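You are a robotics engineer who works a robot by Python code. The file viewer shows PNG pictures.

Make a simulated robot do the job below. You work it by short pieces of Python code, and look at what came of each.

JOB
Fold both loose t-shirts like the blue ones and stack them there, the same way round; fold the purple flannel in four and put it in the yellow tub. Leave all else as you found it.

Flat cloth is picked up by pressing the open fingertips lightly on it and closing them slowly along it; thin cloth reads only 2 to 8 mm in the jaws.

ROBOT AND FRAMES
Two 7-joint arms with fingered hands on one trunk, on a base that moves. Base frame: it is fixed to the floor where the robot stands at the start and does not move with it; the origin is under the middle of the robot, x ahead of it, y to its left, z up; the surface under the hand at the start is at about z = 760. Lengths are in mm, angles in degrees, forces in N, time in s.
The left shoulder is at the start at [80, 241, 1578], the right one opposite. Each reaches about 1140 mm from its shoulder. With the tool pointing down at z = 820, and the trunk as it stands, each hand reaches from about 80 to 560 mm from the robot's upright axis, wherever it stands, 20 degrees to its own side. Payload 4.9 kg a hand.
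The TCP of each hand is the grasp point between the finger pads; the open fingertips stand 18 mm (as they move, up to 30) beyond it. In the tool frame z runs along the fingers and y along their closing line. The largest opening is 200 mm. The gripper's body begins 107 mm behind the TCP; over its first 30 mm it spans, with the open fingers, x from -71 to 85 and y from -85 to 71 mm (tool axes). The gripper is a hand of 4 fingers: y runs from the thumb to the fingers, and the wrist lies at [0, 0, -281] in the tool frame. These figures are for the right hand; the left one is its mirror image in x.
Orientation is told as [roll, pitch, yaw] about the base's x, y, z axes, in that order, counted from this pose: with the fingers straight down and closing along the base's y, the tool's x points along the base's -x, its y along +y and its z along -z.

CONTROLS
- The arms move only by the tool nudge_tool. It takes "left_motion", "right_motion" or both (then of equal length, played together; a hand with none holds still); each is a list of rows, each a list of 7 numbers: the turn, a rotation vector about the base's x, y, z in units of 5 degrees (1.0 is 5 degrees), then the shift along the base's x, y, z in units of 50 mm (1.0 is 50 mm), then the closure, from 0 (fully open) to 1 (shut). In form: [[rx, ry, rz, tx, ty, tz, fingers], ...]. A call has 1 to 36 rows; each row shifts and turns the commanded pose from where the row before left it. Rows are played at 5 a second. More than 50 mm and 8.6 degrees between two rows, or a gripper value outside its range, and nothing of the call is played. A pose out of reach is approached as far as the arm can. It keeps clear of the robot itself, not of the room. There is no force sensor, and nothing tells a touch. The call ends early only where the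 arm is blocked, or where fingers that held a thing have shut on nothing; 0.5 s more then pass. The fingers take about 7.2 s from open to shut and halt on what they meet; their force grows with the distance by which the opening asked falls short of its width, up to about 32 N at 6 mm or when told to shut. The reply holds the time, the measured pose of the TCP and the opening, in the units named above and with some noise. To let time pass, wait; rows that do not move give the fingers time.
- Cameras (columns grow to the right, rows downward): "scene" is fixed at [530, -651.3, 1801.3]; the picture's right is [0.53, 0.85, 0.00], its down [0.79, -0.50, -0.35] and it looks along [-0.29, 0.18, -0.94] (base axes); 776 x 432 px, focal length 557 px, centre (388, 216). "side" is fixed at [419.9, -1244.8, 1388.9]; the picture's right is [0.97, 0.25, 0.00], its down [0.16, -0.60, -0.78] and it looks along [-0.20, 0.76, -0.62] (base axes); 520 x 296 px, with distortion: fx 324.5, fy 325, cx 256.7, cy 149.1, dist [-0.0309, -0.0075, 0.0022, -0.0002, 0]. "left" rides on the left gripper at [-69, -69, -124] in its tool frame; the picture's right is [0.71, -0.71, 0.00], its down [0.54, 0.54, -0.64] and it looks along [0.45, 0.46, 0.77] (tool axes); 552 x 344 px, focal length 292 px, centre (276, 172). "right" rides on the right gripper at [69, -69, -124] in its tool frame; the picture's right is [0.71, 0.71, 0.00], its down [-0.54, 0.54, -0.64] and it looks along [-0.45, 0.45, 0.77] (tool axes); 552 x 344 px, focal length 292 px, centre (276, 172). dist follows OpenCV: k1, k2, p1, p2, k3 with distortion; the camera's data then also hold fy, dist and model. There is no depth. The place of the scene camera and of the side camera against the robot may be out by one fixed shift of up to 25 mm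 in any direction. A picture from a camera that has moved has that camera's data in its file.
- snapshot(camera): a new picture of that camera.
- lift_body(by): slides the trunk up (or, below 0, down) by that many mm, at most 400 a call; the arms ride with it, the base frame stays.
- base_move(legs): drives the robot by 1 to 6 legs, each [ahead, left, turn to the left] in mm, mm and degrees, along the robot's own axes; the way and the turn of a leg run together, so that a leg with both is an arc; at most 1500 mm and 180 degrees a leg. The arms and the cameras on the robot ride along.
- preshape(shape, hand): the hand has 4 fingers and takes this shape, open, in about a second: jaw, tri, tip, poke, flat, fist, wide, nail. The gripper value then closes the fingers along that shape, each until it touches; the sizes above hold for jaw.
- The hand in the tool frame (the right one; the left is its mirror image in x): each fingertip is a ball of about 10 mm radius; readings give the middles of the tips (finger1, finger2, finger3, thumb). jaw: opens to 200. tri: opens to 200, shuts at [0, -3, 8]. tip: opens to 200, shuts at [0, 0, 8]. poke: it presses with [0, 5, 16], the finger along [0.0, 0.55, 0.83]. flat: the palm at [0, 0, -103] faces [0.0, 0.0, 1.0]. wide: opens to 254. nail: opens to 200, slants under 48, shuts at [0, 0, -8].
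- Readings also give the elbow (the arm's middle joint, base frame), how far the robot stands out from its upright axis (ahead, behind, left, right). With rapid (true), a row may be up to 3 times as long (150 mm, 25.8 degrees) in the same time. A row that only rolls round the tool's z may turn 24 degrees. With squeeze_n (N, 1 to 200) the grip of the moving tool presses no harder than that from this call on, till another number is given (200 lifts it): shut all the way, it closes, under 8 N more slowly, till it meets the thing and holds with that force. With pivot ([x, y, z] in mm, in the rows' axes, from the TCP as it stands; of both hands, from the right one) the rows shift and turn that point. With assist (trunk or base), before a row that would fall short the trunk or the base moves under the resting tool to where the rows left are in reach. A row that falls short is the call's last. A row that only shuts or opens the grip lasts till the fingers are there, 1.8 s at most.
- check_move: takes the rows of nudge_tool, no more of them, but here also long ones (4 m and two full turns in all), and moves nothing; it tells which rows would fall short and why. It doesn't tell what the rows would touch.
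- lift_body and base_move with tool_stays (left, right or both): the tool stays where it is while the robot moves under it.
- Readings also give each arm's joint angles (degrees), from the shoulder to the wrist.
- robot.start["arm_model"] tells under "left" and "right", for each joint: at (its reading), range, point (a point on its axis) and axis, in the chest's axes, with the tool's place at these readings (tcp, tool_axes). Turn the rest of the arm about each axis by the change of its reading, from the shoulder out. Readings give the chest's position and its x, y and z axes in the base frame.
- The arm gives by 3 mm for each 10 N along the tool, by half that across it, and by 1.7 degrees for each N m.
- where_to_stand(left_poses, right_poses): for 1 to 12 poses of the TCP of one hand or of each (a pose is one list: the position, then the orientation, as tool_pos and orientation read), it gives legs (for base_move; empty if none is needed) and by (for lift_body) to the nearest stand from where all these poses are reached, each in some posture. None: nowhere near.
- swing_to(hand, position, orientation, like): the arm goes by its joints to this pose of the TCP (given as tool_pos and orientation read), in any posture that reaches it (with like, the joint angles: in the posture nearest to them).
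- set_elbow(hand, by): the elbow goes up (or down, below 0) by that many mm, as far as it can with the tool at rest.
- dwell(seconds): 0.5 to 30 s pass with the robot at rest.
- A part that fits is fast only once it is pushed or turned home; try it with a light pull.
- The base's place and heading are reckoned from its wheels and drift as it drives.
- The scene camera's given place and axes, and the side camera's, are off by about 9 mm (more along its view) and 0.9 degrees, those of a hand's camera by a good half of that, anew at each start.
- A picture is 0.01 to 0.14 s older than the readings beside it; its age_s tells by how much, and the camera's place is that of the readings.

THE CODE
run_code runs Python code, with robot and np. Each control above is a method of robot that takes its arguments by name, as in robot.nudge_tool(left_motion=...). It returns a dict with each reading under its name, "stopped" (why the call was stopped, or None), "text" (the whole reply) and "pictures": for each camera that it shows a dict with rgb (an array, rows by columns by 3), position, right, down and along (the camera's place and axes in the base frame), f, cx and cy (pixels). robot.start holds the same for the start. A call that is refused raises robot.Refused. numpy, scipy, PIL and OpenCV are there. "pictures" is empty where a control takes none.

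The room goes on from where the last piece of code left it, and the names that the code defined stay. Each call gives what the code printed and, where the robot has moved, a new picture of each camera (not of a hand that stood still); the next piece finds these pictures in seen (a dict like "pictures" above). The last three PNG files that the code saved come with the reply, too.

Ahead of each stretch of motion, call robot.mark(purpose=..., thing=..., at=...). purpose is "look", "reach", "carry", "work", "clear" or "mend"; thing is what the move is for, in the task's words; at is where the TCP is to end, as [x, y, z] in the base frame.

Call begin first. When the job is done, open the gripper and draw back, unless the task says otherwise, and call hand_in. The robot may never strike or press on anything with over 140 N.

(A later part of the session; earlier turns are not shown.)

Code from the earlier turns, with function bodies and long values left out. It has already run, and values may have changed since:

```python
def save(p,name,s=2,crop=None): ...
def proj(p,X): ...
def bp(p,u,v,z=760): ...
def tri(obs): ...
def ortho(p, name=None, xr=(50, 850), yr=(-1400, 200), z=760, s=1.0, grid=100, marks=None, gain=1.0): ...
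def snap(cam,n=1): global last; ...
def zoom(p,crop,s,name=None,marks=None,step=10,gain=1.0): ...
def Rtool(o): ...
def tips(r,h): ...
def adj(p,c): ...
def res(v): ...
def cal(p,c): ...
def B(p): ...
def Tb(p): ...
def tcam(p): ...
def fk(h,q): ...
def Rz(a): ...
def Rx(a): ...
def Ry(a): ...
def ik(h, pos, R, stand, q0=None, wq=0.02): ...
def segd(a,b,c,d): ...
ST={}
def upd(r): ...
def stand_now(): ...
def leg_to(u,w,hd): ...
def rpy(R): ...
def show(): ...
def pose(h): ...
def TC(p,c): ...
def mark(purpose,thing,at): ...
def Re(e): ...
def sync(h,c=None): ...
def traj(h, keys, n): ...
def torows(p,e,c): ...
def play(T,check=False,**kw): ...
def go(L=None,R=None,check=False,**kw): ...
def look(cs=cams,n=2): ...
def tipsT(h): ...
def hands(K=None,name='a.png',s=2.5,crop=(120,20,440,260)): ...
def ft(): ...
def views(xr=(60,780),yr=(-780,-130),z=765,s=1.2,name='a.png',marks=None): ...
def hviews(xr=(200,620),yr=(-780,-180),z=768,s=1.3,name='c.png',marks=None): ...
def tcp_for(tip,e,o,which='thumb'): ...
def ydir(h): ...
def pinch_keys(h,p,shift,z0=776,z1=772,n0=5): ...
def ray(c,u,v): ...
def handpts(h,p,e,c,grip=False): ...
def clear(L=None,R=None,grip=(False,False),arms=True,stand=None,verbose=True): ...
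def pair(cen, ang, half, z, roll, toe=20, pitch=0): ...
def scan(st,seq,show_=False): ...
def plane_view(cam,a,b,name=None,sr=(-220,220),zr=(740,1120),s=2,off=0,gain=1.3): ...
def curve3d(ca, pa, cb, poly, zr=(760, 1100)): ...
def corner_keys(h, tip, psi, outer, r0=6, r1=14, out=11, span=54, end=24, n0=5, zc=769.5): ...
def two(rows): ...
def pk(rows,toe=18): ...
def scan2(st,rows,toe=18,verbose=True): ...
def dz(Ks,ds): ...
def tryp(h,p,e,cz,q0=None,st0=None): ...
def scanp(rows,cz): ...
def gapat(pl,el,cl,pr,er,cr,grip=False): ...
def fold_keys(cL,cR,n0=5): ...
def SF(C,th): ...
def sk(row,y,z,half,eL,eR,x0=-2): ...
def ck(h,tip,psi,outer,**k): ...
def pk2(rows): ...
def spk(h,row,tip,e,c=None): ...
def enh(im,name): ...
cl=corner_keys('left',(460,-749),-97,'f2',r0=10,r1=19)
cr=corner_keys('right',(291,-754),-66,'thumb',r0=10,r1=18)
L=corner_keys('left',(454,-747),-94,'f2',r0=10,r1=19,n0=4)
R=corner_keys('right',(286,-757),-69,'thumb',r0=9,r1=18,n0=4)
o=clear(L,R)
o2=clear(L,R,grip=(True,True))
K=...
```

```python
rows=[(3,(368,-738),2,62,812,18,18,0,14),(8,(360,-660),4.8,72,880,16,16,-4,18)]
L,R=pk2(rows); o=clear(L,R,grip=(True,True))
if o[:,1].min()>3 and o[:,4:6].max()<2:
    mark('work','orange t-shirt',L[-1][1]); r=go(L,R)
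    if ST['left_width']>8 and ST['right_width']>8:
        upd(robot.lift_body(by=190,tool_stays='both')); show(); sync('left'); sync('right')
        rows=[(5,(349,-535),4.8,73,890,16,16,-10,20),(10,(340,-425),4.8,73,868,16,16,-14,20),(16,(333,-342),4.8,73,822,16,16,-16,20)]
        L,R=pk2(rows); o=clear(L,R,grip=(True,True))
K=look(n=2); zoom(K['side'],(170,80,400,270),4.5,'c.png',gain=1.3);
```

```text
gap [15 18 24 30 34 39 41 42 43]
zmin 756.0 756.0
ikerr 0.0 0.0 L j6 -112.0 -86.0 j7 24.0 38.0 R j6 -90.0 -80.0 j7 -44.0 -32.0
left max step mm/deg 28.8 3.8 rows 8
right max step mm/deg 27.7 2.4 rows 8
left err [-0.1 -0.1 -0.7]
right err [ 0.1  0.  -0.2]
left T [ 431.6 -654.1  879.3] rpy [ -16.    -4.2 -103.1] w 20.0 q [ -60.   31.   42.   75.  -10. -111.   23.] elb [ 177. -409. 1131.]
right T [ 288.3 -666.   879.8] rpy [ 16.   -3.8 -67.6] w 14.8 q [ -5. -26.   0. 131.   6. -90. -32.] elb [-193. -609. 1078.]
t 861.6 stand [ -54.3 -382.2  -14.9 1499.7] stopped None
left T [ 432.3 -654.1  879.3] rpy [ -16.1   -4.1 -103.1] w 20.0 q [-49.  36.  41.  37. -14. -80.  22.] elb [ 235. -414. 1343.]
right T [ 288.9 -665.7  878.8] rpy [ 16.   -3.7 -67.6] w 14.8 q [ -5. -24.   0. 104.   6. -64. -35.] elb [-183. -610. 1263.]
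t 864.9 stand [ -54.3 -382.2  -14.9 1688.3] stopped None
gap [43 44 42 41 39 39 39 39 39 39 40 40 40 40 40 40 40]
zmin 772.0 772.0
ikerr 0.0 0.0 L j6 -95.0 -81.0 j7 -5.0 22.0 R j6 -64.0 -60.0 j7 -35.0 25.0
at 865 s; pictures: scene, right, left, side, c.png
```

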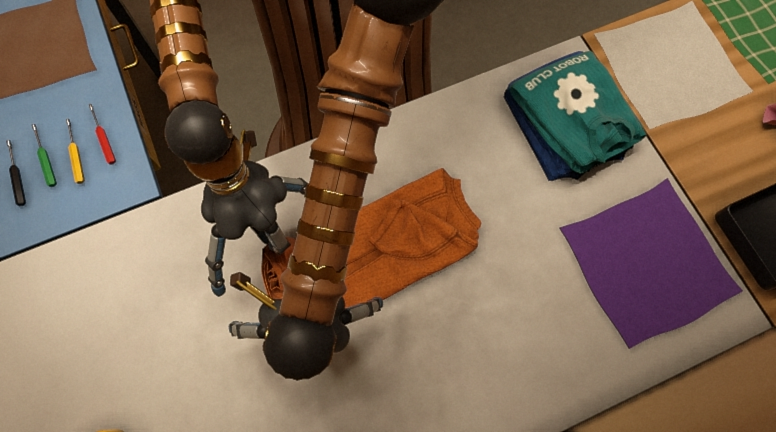

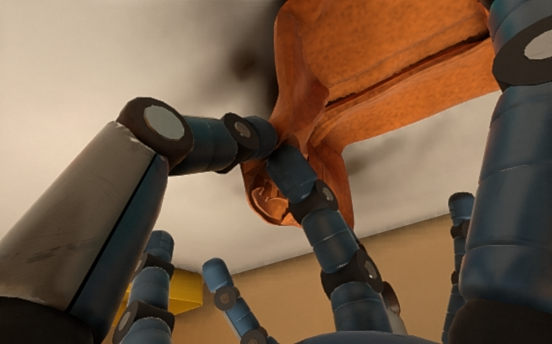

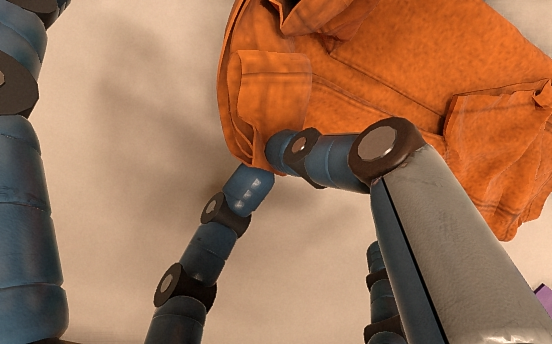

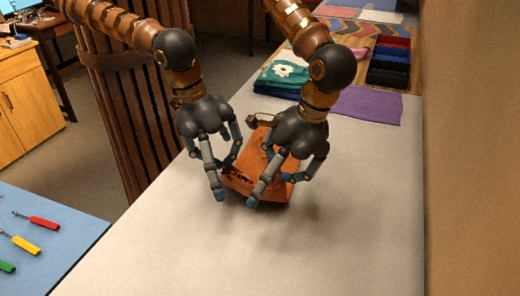

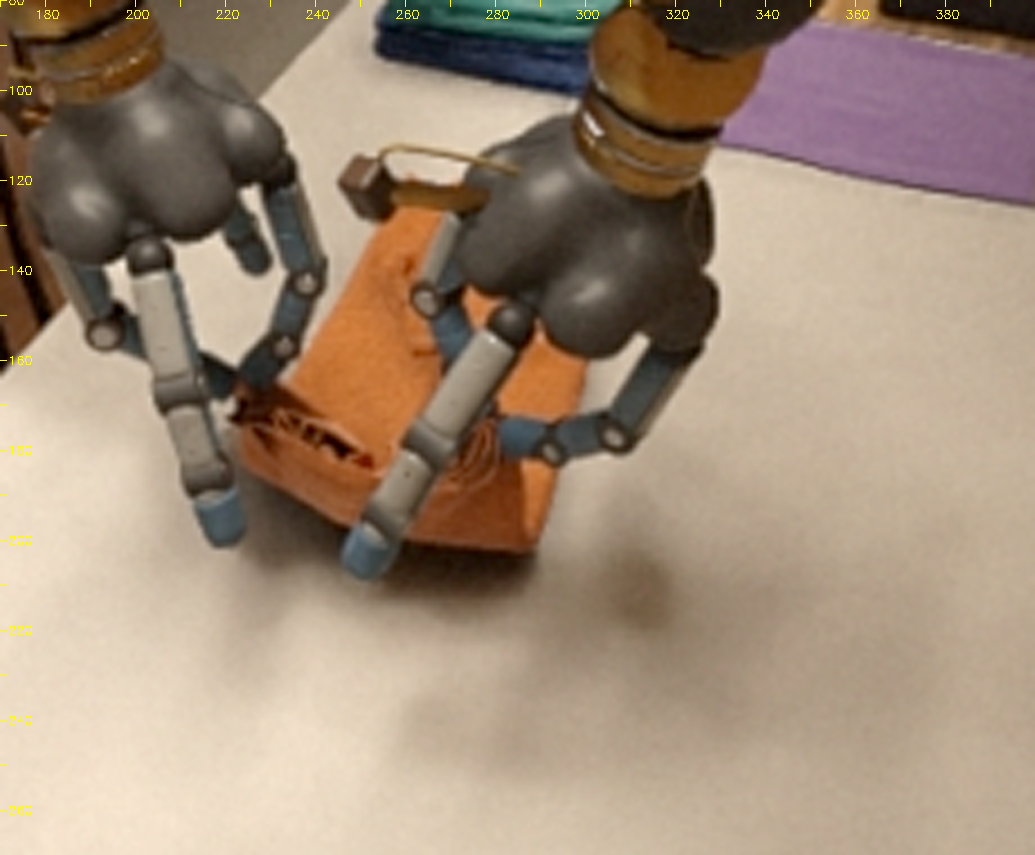

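```python
rows=[(5,(349,-540,),4.8,74,898,16,16,-10,20),(10,(340,-425),4.8,74,875,16,16,-14,20),(16,(333,-342),4.8,74,824,16,16,-16,20)]
L,R=pk2(rows); o=clear(L,R,grip=(True,True))
if o[:,1].min()>3 and o[:,4:6].max()<2:
    mark('work','orange t-shirt',L[-1][1]); r=go(L,R)
K=look(n=3); ortho(K['scene'],'a.png',xr=(150,550),yr=(-650,-200),z=780,s=2.5,gain=1.2,grid=50); hands(K,'b.png',s=1.5,crop=(0,0,552,344)); zoom(K['side'],(200,70,360,210),6,'c.png',gain=1.3);
```

```text
gap [43 44 43 42 41 41 41 41 41 42 42 42 42 42 42 42 42]
zmin 774.0 774.0
ikerr 0.0 0.0 L j6 -96.0 -81.0 j7 -5.0 22.0 R j6 -64.0 -61.0 j7 -35.0 24.0
left max step mm/deg 32.1 1.6 rows 16
right max step mm/deg 32.1 1.8 rows 16
left err [ 0.2  0.2 -0.6]
right err [-0.8  0.6  1.1]
left T [ 406.9 -335.6  823.4] rpy [ -16.1  -15.7 -105.2] w 20.0 q [-50.   2.  51.  72.  13. -90.  -5.] elb [ 130. -193. 1244.]
right T [ 258.5 -347.6  825.1] rpy [ 16.  -15.9 -65. ] w 14.8 q [ -6. -13. -51.  80. -33. -64.  26.] elb [-110. -592. 1248.]
t 869.2 stand [ -54.3 -382.2  -14.9 1689.8] stopped None
at 869 s; pictures: scene, right, left, side, a.png, b.png, c.png
```

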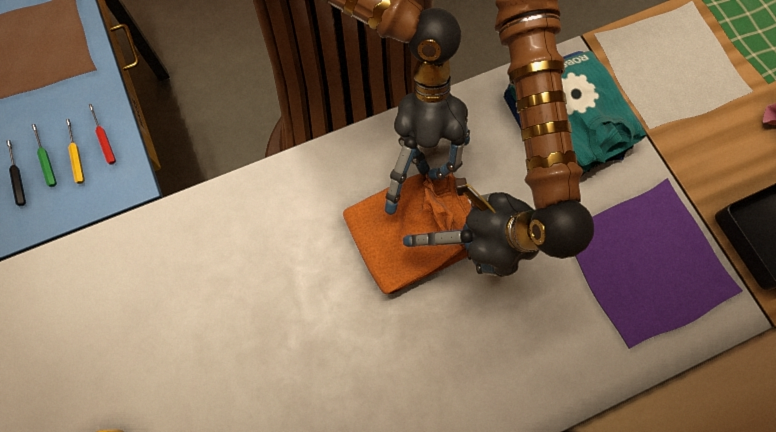

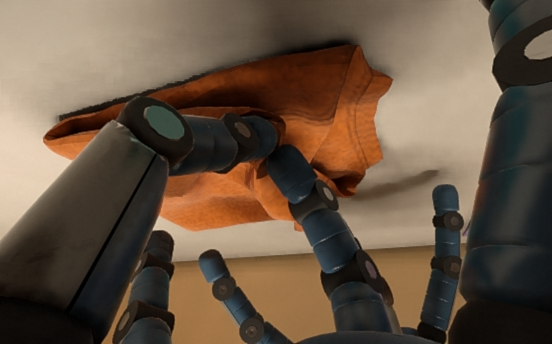

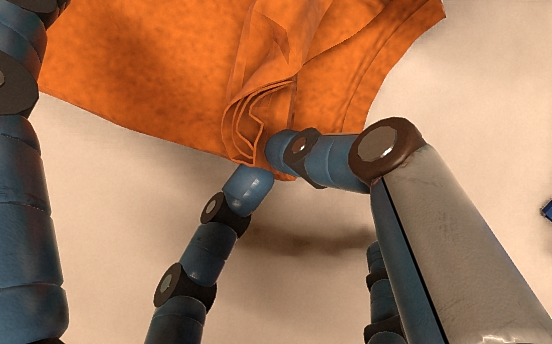

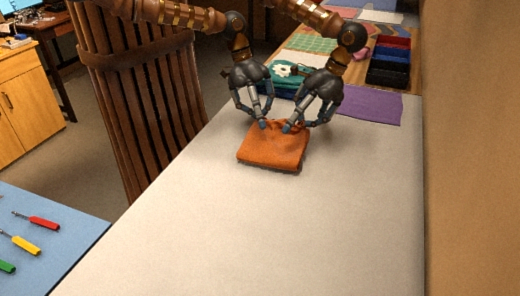

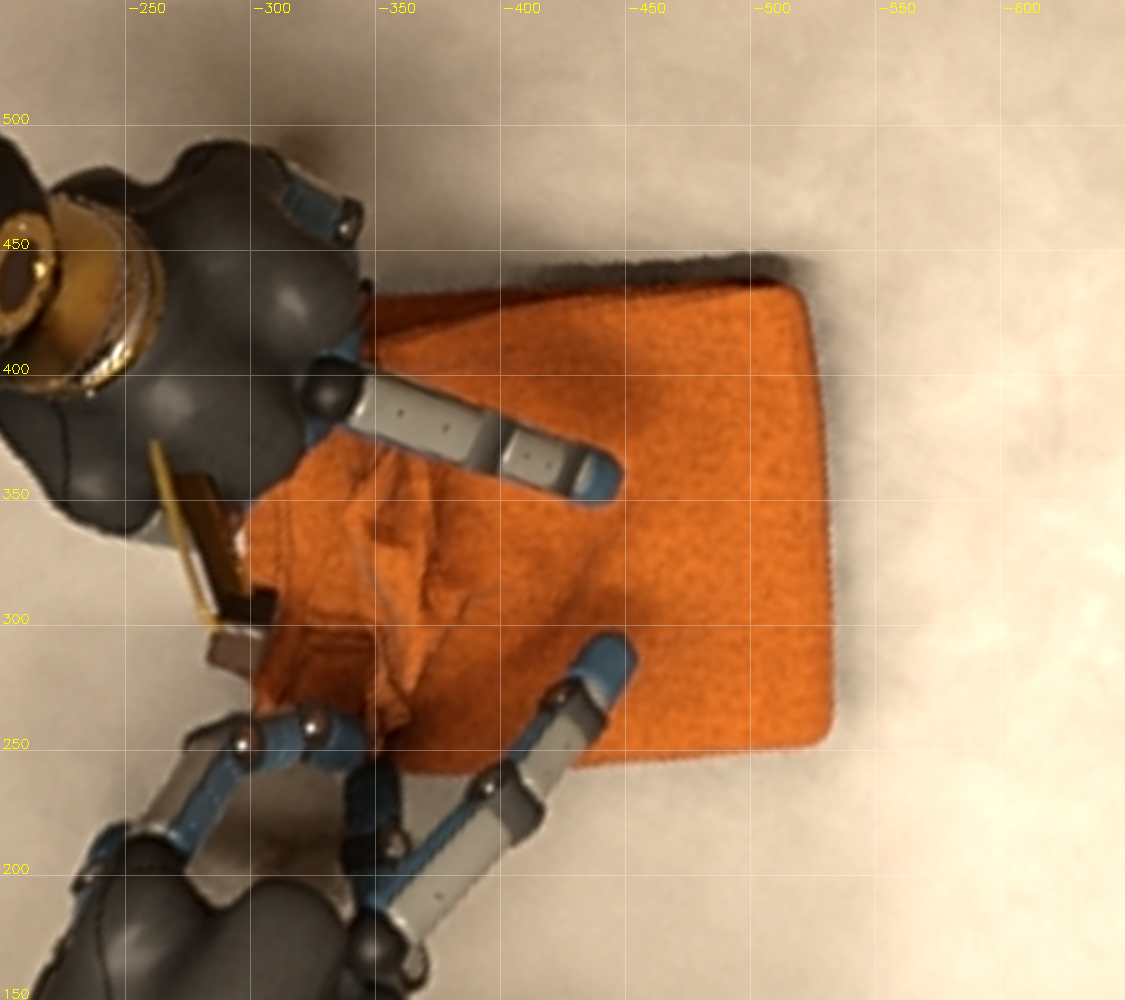

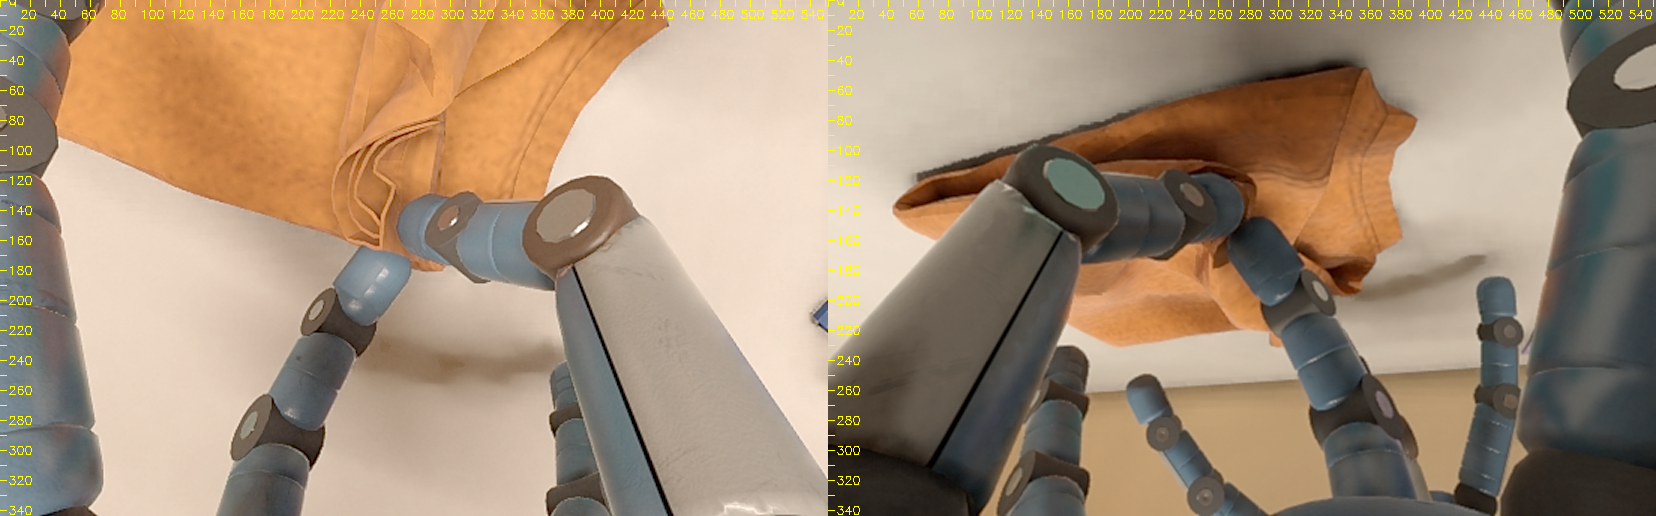

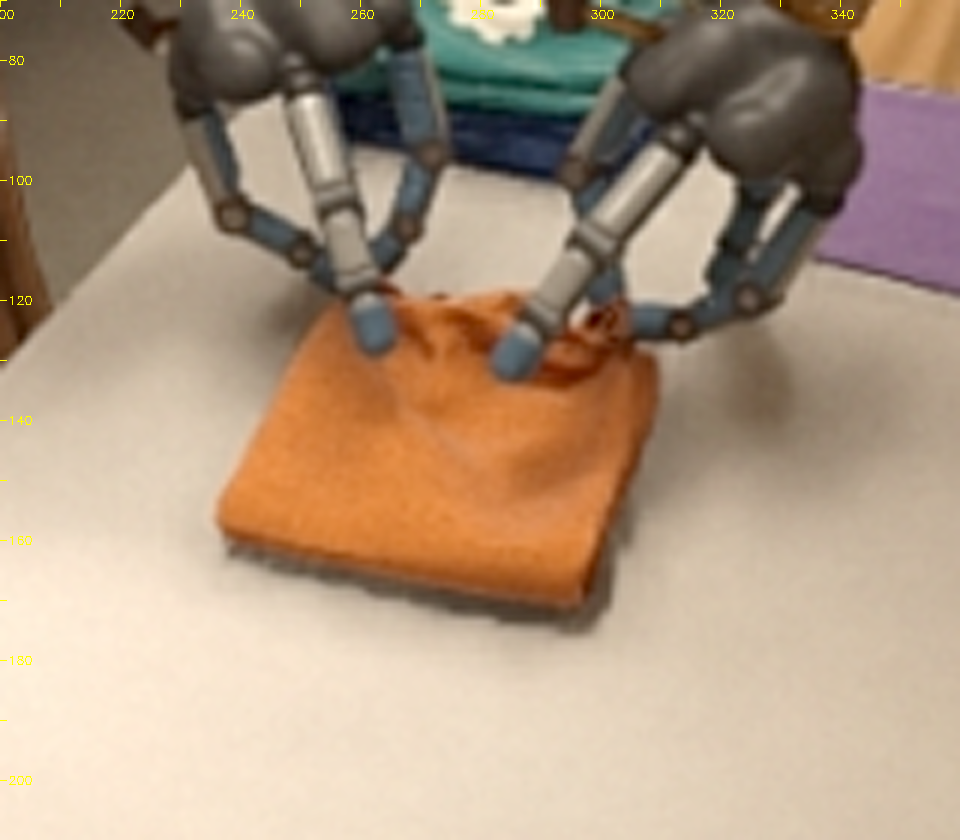

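```python
rows=[(1,(333,-340),4.8,74,823,16,16,-16,20,0.91),(6,(330,-308),4.8,74,822,16,16,-14,16,0.83),(10,(331,-318),4.8,78,846,17,17,-4,4,0.83)]
L,R=pk2(rows); o=clear(L,R)
if o[:,1].min()>3 and o[:,4:6].max()<2:
    mark('clear','orange t-shirt',L[-1][1]); r=go(L,R)
K=look(n=3); ortho(K['scene'],'a.png',xr=(150,550),yr=(-650,-200),z=780,s=2.5,gain=1.2,grid=50); hands(K,'b.png',s=1.5,crop=(0,0,552,344)); zoom(K['side'],(200,70,360,210),6,'c.png',gain=1.3);
```

```text
gap [36 36 37 39 43 40 37 35 34 35 35]
zmin 782.0 782.0
ikerr 0.0 0.0 L j6 -93.0 -89.0 j7 -5.0 19.0 R j6 -69.0 -64.0 j7 28.0 40.0
left max step mm/deg 9.1 5.2 rows 10
right max step mm/deg 9.0 5.2 rows 10
left err [-0.3  0.2 -0.3]
right err [-0.6  0.   1.3]
left T [ 408.5 -311.3  845.7] rpy [-16.9  -4.4 -89.1] w 33.2 q [-51.  -2.  46.  80.  11. -92.  18.] elb [ 115. -167. 1242.]
right T [ 252.6 -324.5  847.3] rpy [ 16.9  -3.8 -81. ] w 34.4 q [ -2. -16. -51.  86. -26. -64.  35.] elb [-126. -584. 1252.]
t 872.0 stand [ -54.3 -382.2  -14.9 1689.8] stopped None
at 872 s; pictures: scene, right, left, side, a.png, b.png, c.png
```

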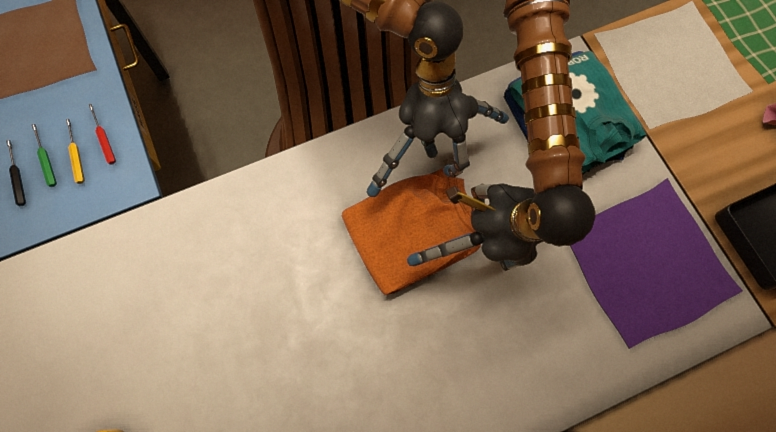

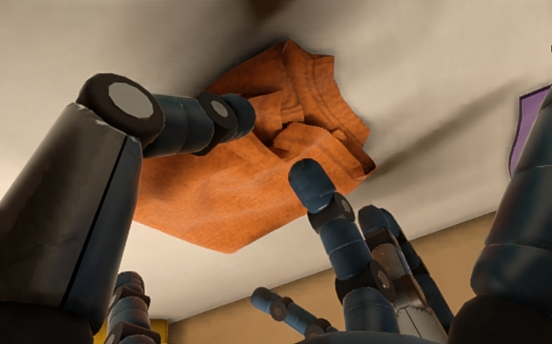

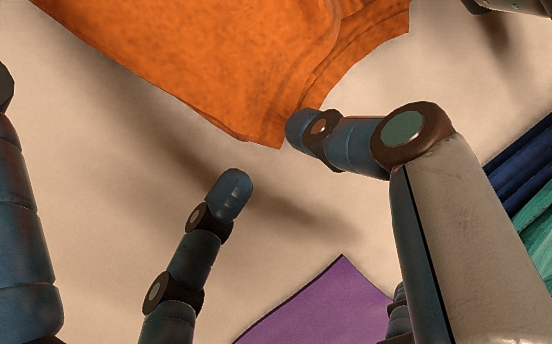

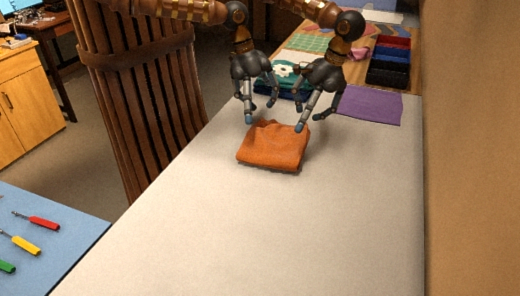

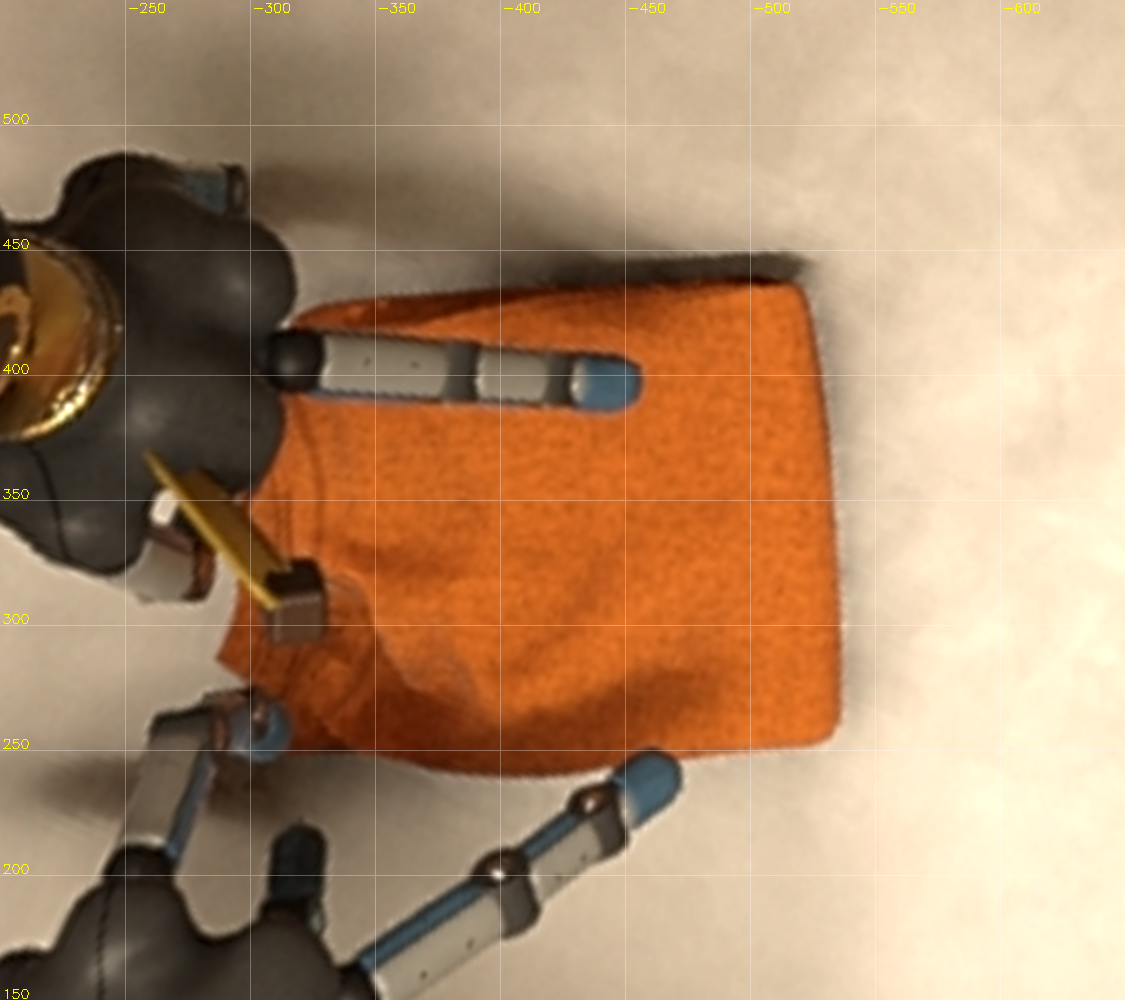

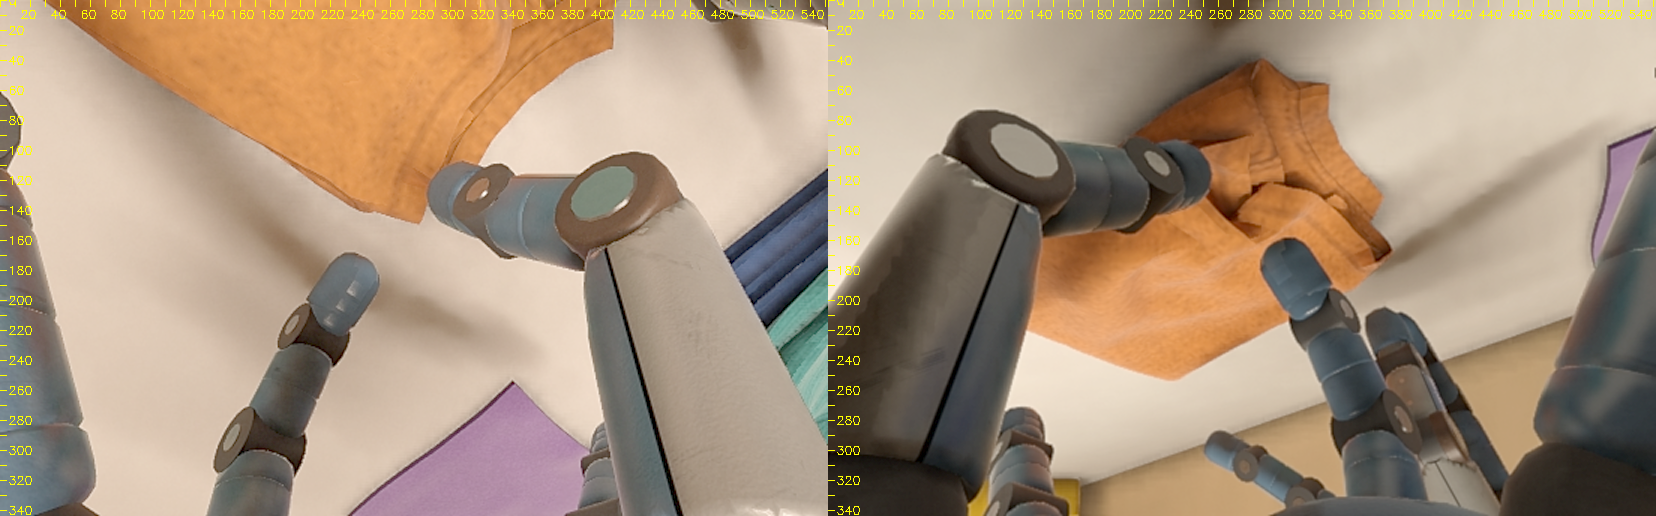

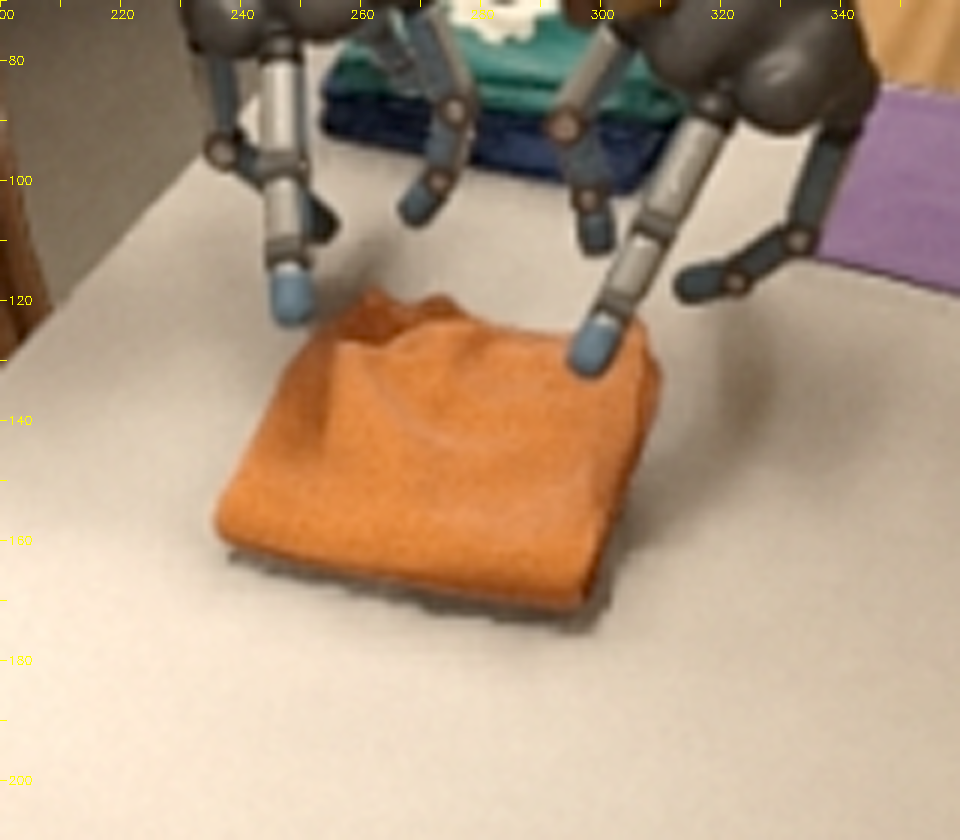

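```python
K=look(n=5)
enh(zoom(K['right'],(190,25,390,215),6.5,None,gain=1.5),'a.png'); enh(zoom(K['scene'],(395,150,485,230),12,None,gain=1.5,step=5),'b.png'); enh(zoom(K['left'],(150,0,420,170),5,None,gain=1.3),'c.png')
```

```text
at 872 s; pictures: a.png, b.png, c.png
```

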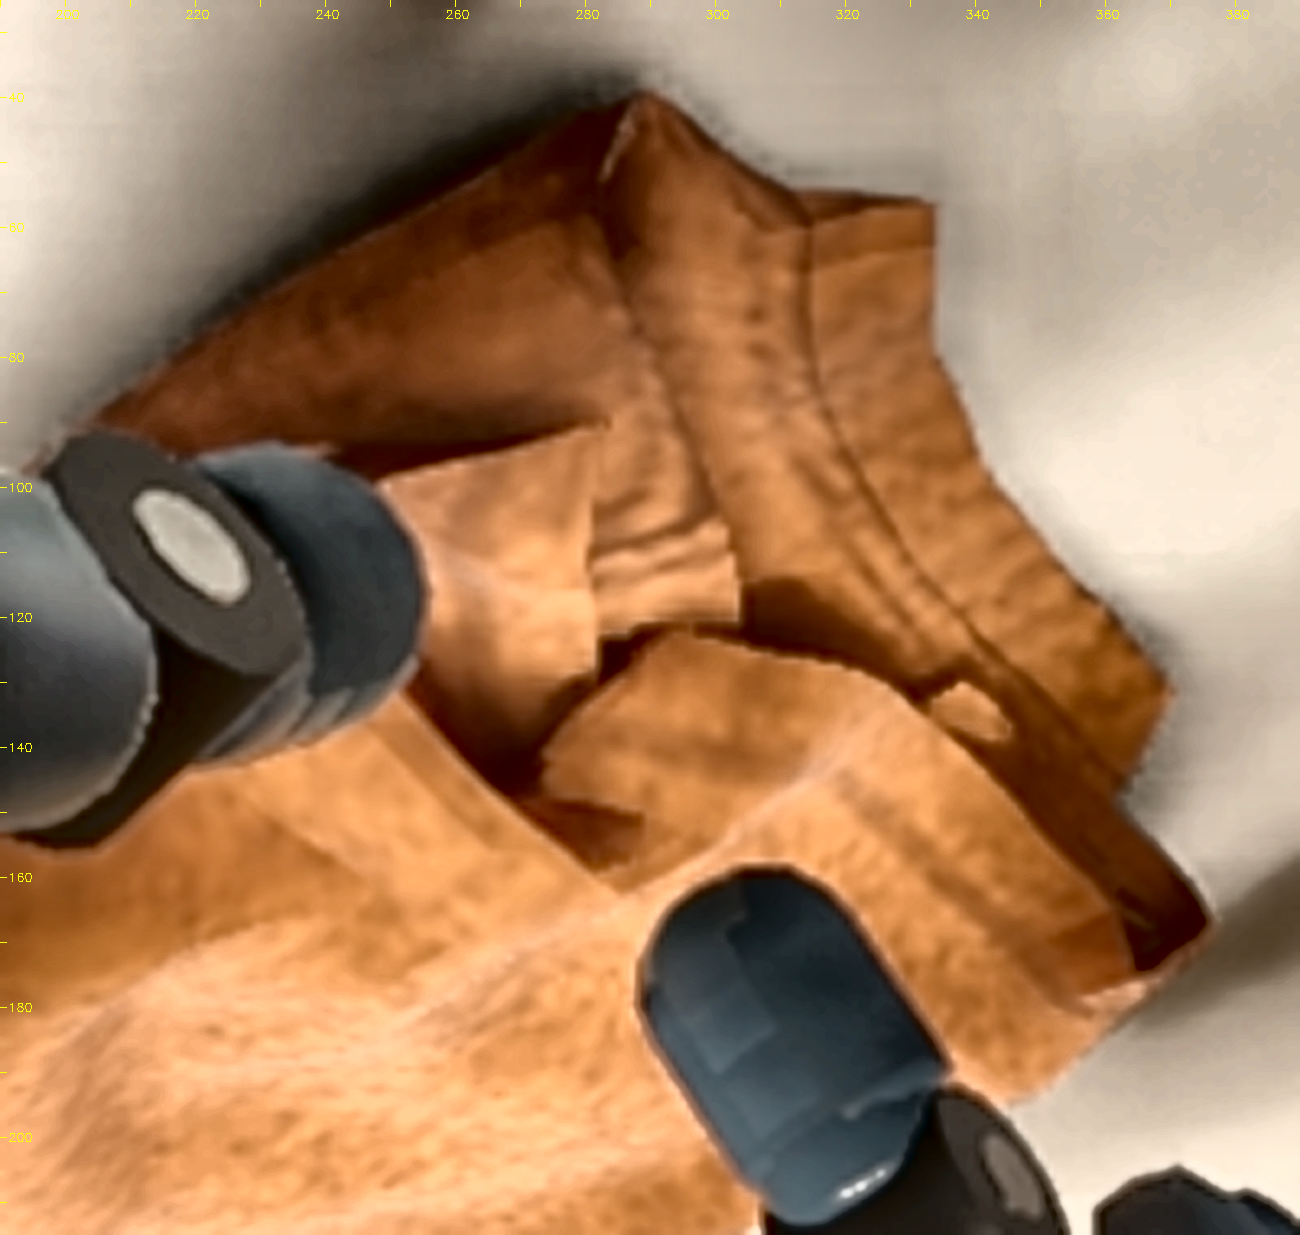

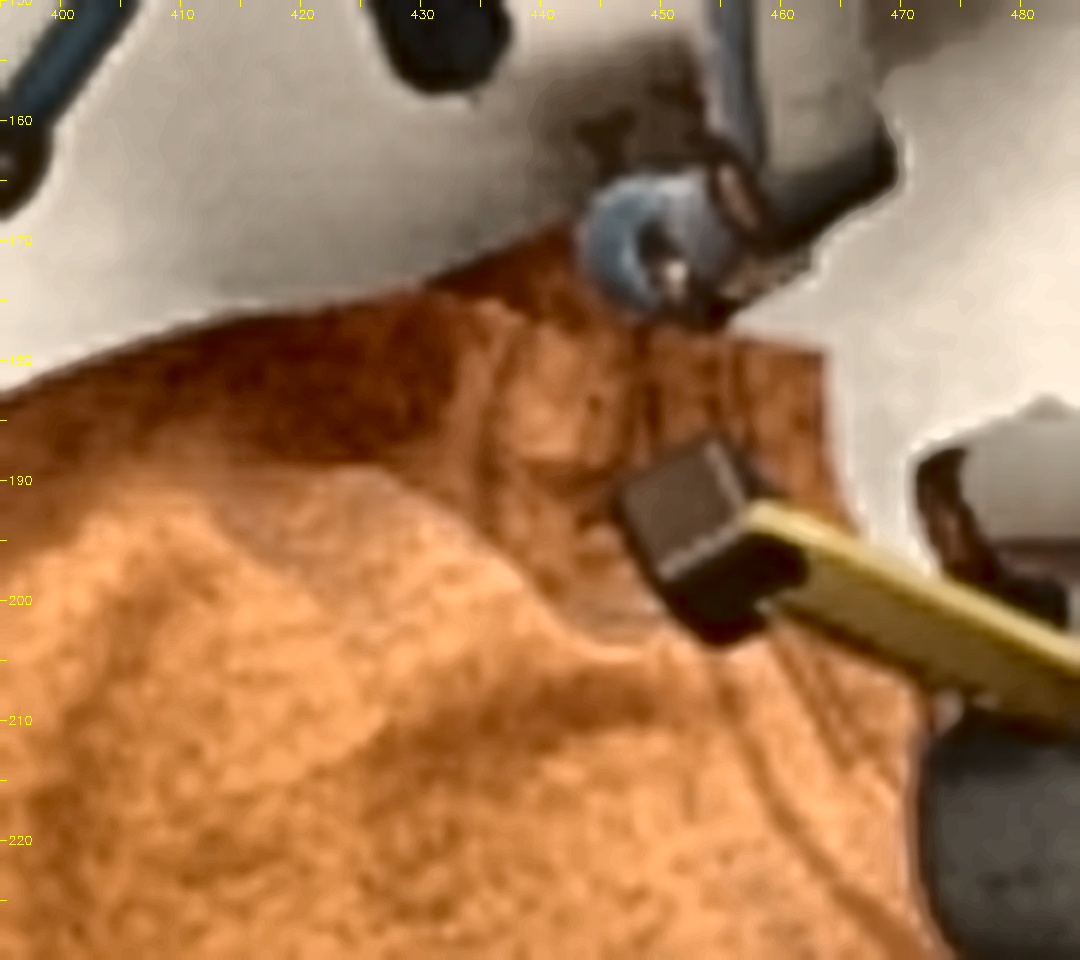

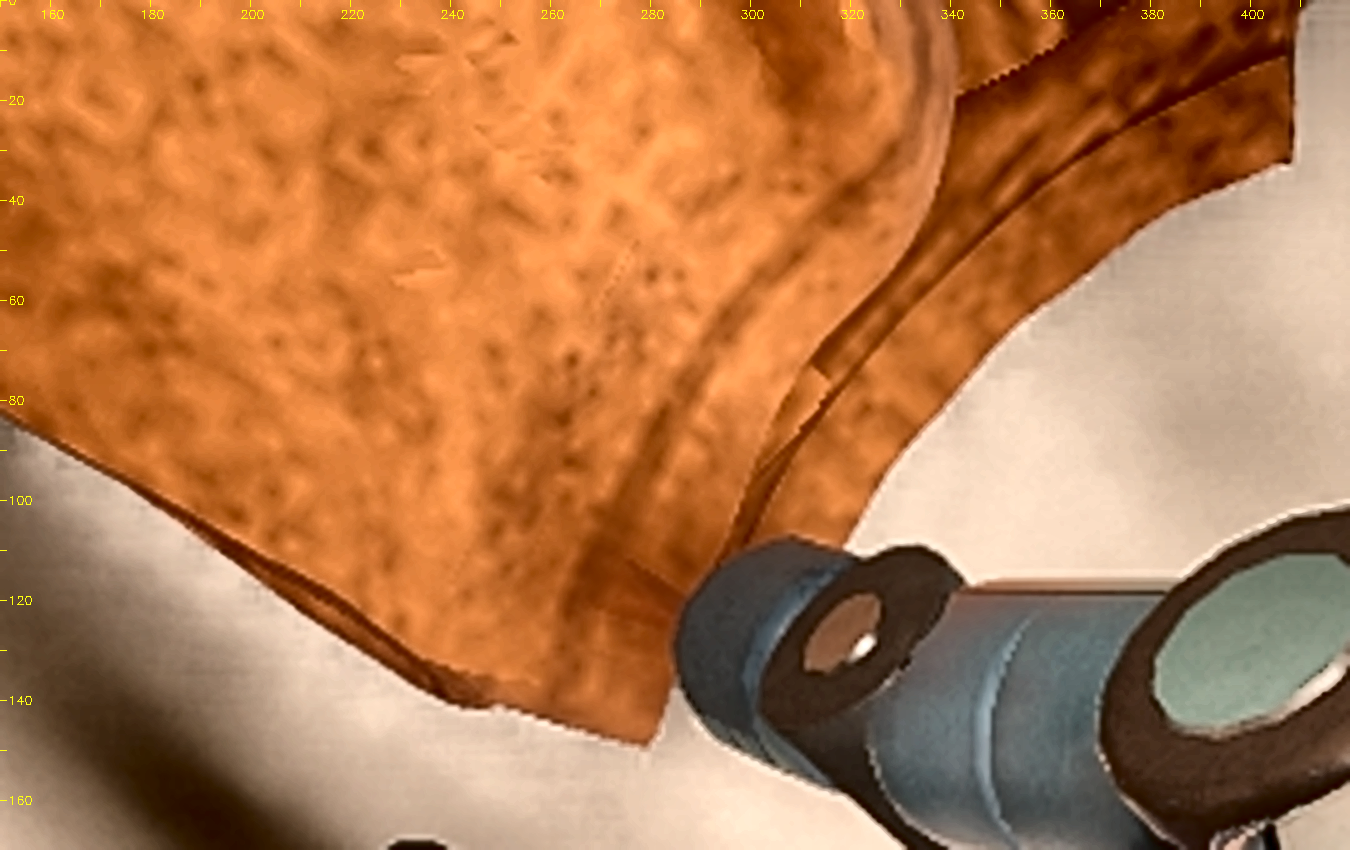

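```python
enh(zoom(K['side'],(230,105,320,160),13,None,gain=1.2,step=5),'a.png')
print('flap corner',tri([(K['right'],283,90),(K['scene'],445,177)]))
print('kink',tri([(K['right'],285,162),(K['scene'],441,202)]))
print('hem mid',tri([(K['right'],326,130),(K['left'],340,20)]))
print('far corner',tri([(K['right'],376,167),(K['left'],280,149)]))
print('shoulder near',bp(K['right'],289,40,767).round(),'collar',bp(K['right'],334,56,765).round(),bp(K['right'],370,131,765).round(), 'edge',bp(K['right'],240,63,765).round(),bp(K['right'],205,89,765).round())
for z_ in (785,800,815): print(z_,[bp(K['right'],u,v,z_)[:2].round() for u,v in [(252,133),(285,162),(249,99),(283,90),(294,122),(274,143)]],[bp(K['scene'],u,v,z_)[:2].round() for u,v in [(425,189),(441,202),(437,176),(430,174)]],[bp(K['side'],u,v,z_)[:2].round() for u,v in [(256,127),(265,127),(275,123)]])
```

```text
flap corner (array([ 269.2, -316.8,  782.4]), [2.239662449745112, 2.239662449745215])
kink (array([ 318.7, -350.3,  799. ]), [2.266010833992885, 2.266010833992786])
hem mid (array([ 319.5, -316.1,  787.1]), [8.302015212850458, 8.302015212850494])
far corner (array([ 402.6, -293.2,  790.8]), [0.08951374821257484, 0.08951374821264699])
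shoulder near [ 252. -295.  767.] collar [ 283. -277.  765.] [ 381. -283.  765.] edge [ 245. -330.  765.] [ 245. -363.  765.]
785 [array([ 287., -355.]), array([ 337., -356.]), array([ 259., -336.]), array([ 268., -314.]), array([ 299., -324.]), array([ 309., -349.])] [array([ 277., -366.]), array([ 313., -349.]), array([ 261., -333.]), array([ 252., -344.])] [array([ 254., -373.]), array([ 282., -362.]), array([ 304., -327.])]
800 [array([ 273., -347.]), array([ 319., -348.]), array([ 248., -329.]), array([ 256., -310.]), array([ 285., -319.]), array([ 293., -341.])] [array([ 282., -369.]), array([ 318., -353.]), array([ 266., -337.]), array([ 257., -348.])] [array([ 263., -393.]), array([ 290., -383.]), array([ 311., -349.])]
815 [array([ 259., -338.]), array([ 300., -339.]), array([ 237., -323.]), array([ 245., -305.]), array([ 270., -313.]), array([ 277., -333.])] [array([ 287., -373.]), array([ 323., -356.]), array([ 272., -341.]), array([ 262., -351.])] [array([ 271., -414.]), array([ 297., -403.]), array([ 319., -371.])]
at 872 s; pictures: a.png
```

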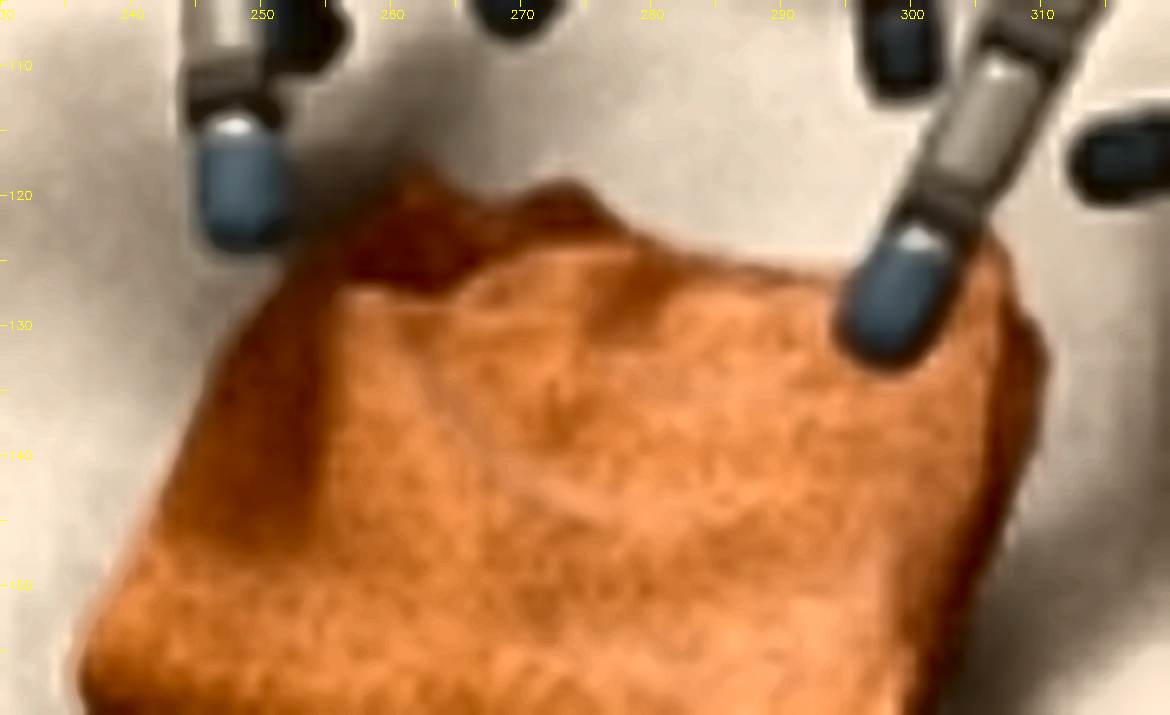

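```python
e=(18,0,-88)
R=[(3,tcp_for((274,-331,812),e,34,'f2'),e,0.83),(6,tcp_for((274,-331,789),e,34,'f2'),e,0.83),(12,tcp_for((262,-301,787),e,34,'f2'),e,0.83),(15,tcp_for((276,-318,803),e,34,'f2'),e,0.83)]
cl=corner_keys('left',(428,-324),-86,'f2',r0=18,r1=23,end=24,out=12)
L=[(15,cl[0][1]+[0,0,16],cl[0][2],0.83)]
o=clear(L,R)
if o[:,1].min()>3 and o[:,4:6].max()<2:
    mark('work','orange t-shirt',R[-2][1]); r=go(L,R)
K=look(n=3); hands(K,'b.png',s=2.5,crop=(120,20,440,260)); zoom(K['side'],(220,90,330,180),9,'c.png',gain=1.3);
```

```text
gap [35 38 45 52 55 57 57 57 58 60 63 67 68 63 55 51]
zmin 774.0 758.0
ikerr 0.0 0.0 L j6 -93.0 -87.0 j7 19.0 19.0 R j6 -64.0 -54.0 j7 37.0 53.0
left max step mm/deg 4.7 0.5 rows 15
right max step mm/deg 15.5 3.8 rows 15
left err [-0.2  0.4 -0.4]
right err [-1.1 -0.   0.6]
left T [ 416.6 -324.4  801.6] rpy [-18.1   0.2 -86.1] w 33.2 q [-51.   6.  52.  67.   1. -87.  18.] elb [ 143. -222. 1248.]
right T [ 246.7 -319.   802.9] rpy [ 17.8  -0.2 -87.6] w 34.4 q [  0. -14. -54.  78. -26. -57.  45.] elb [-114. -582. 1250.]
t 875.5 stand [ -54.3 -382.2  -14.9 1689.8] stopped None
at 875 s; pictures: scene, right, left, side, b.png, c.png
```

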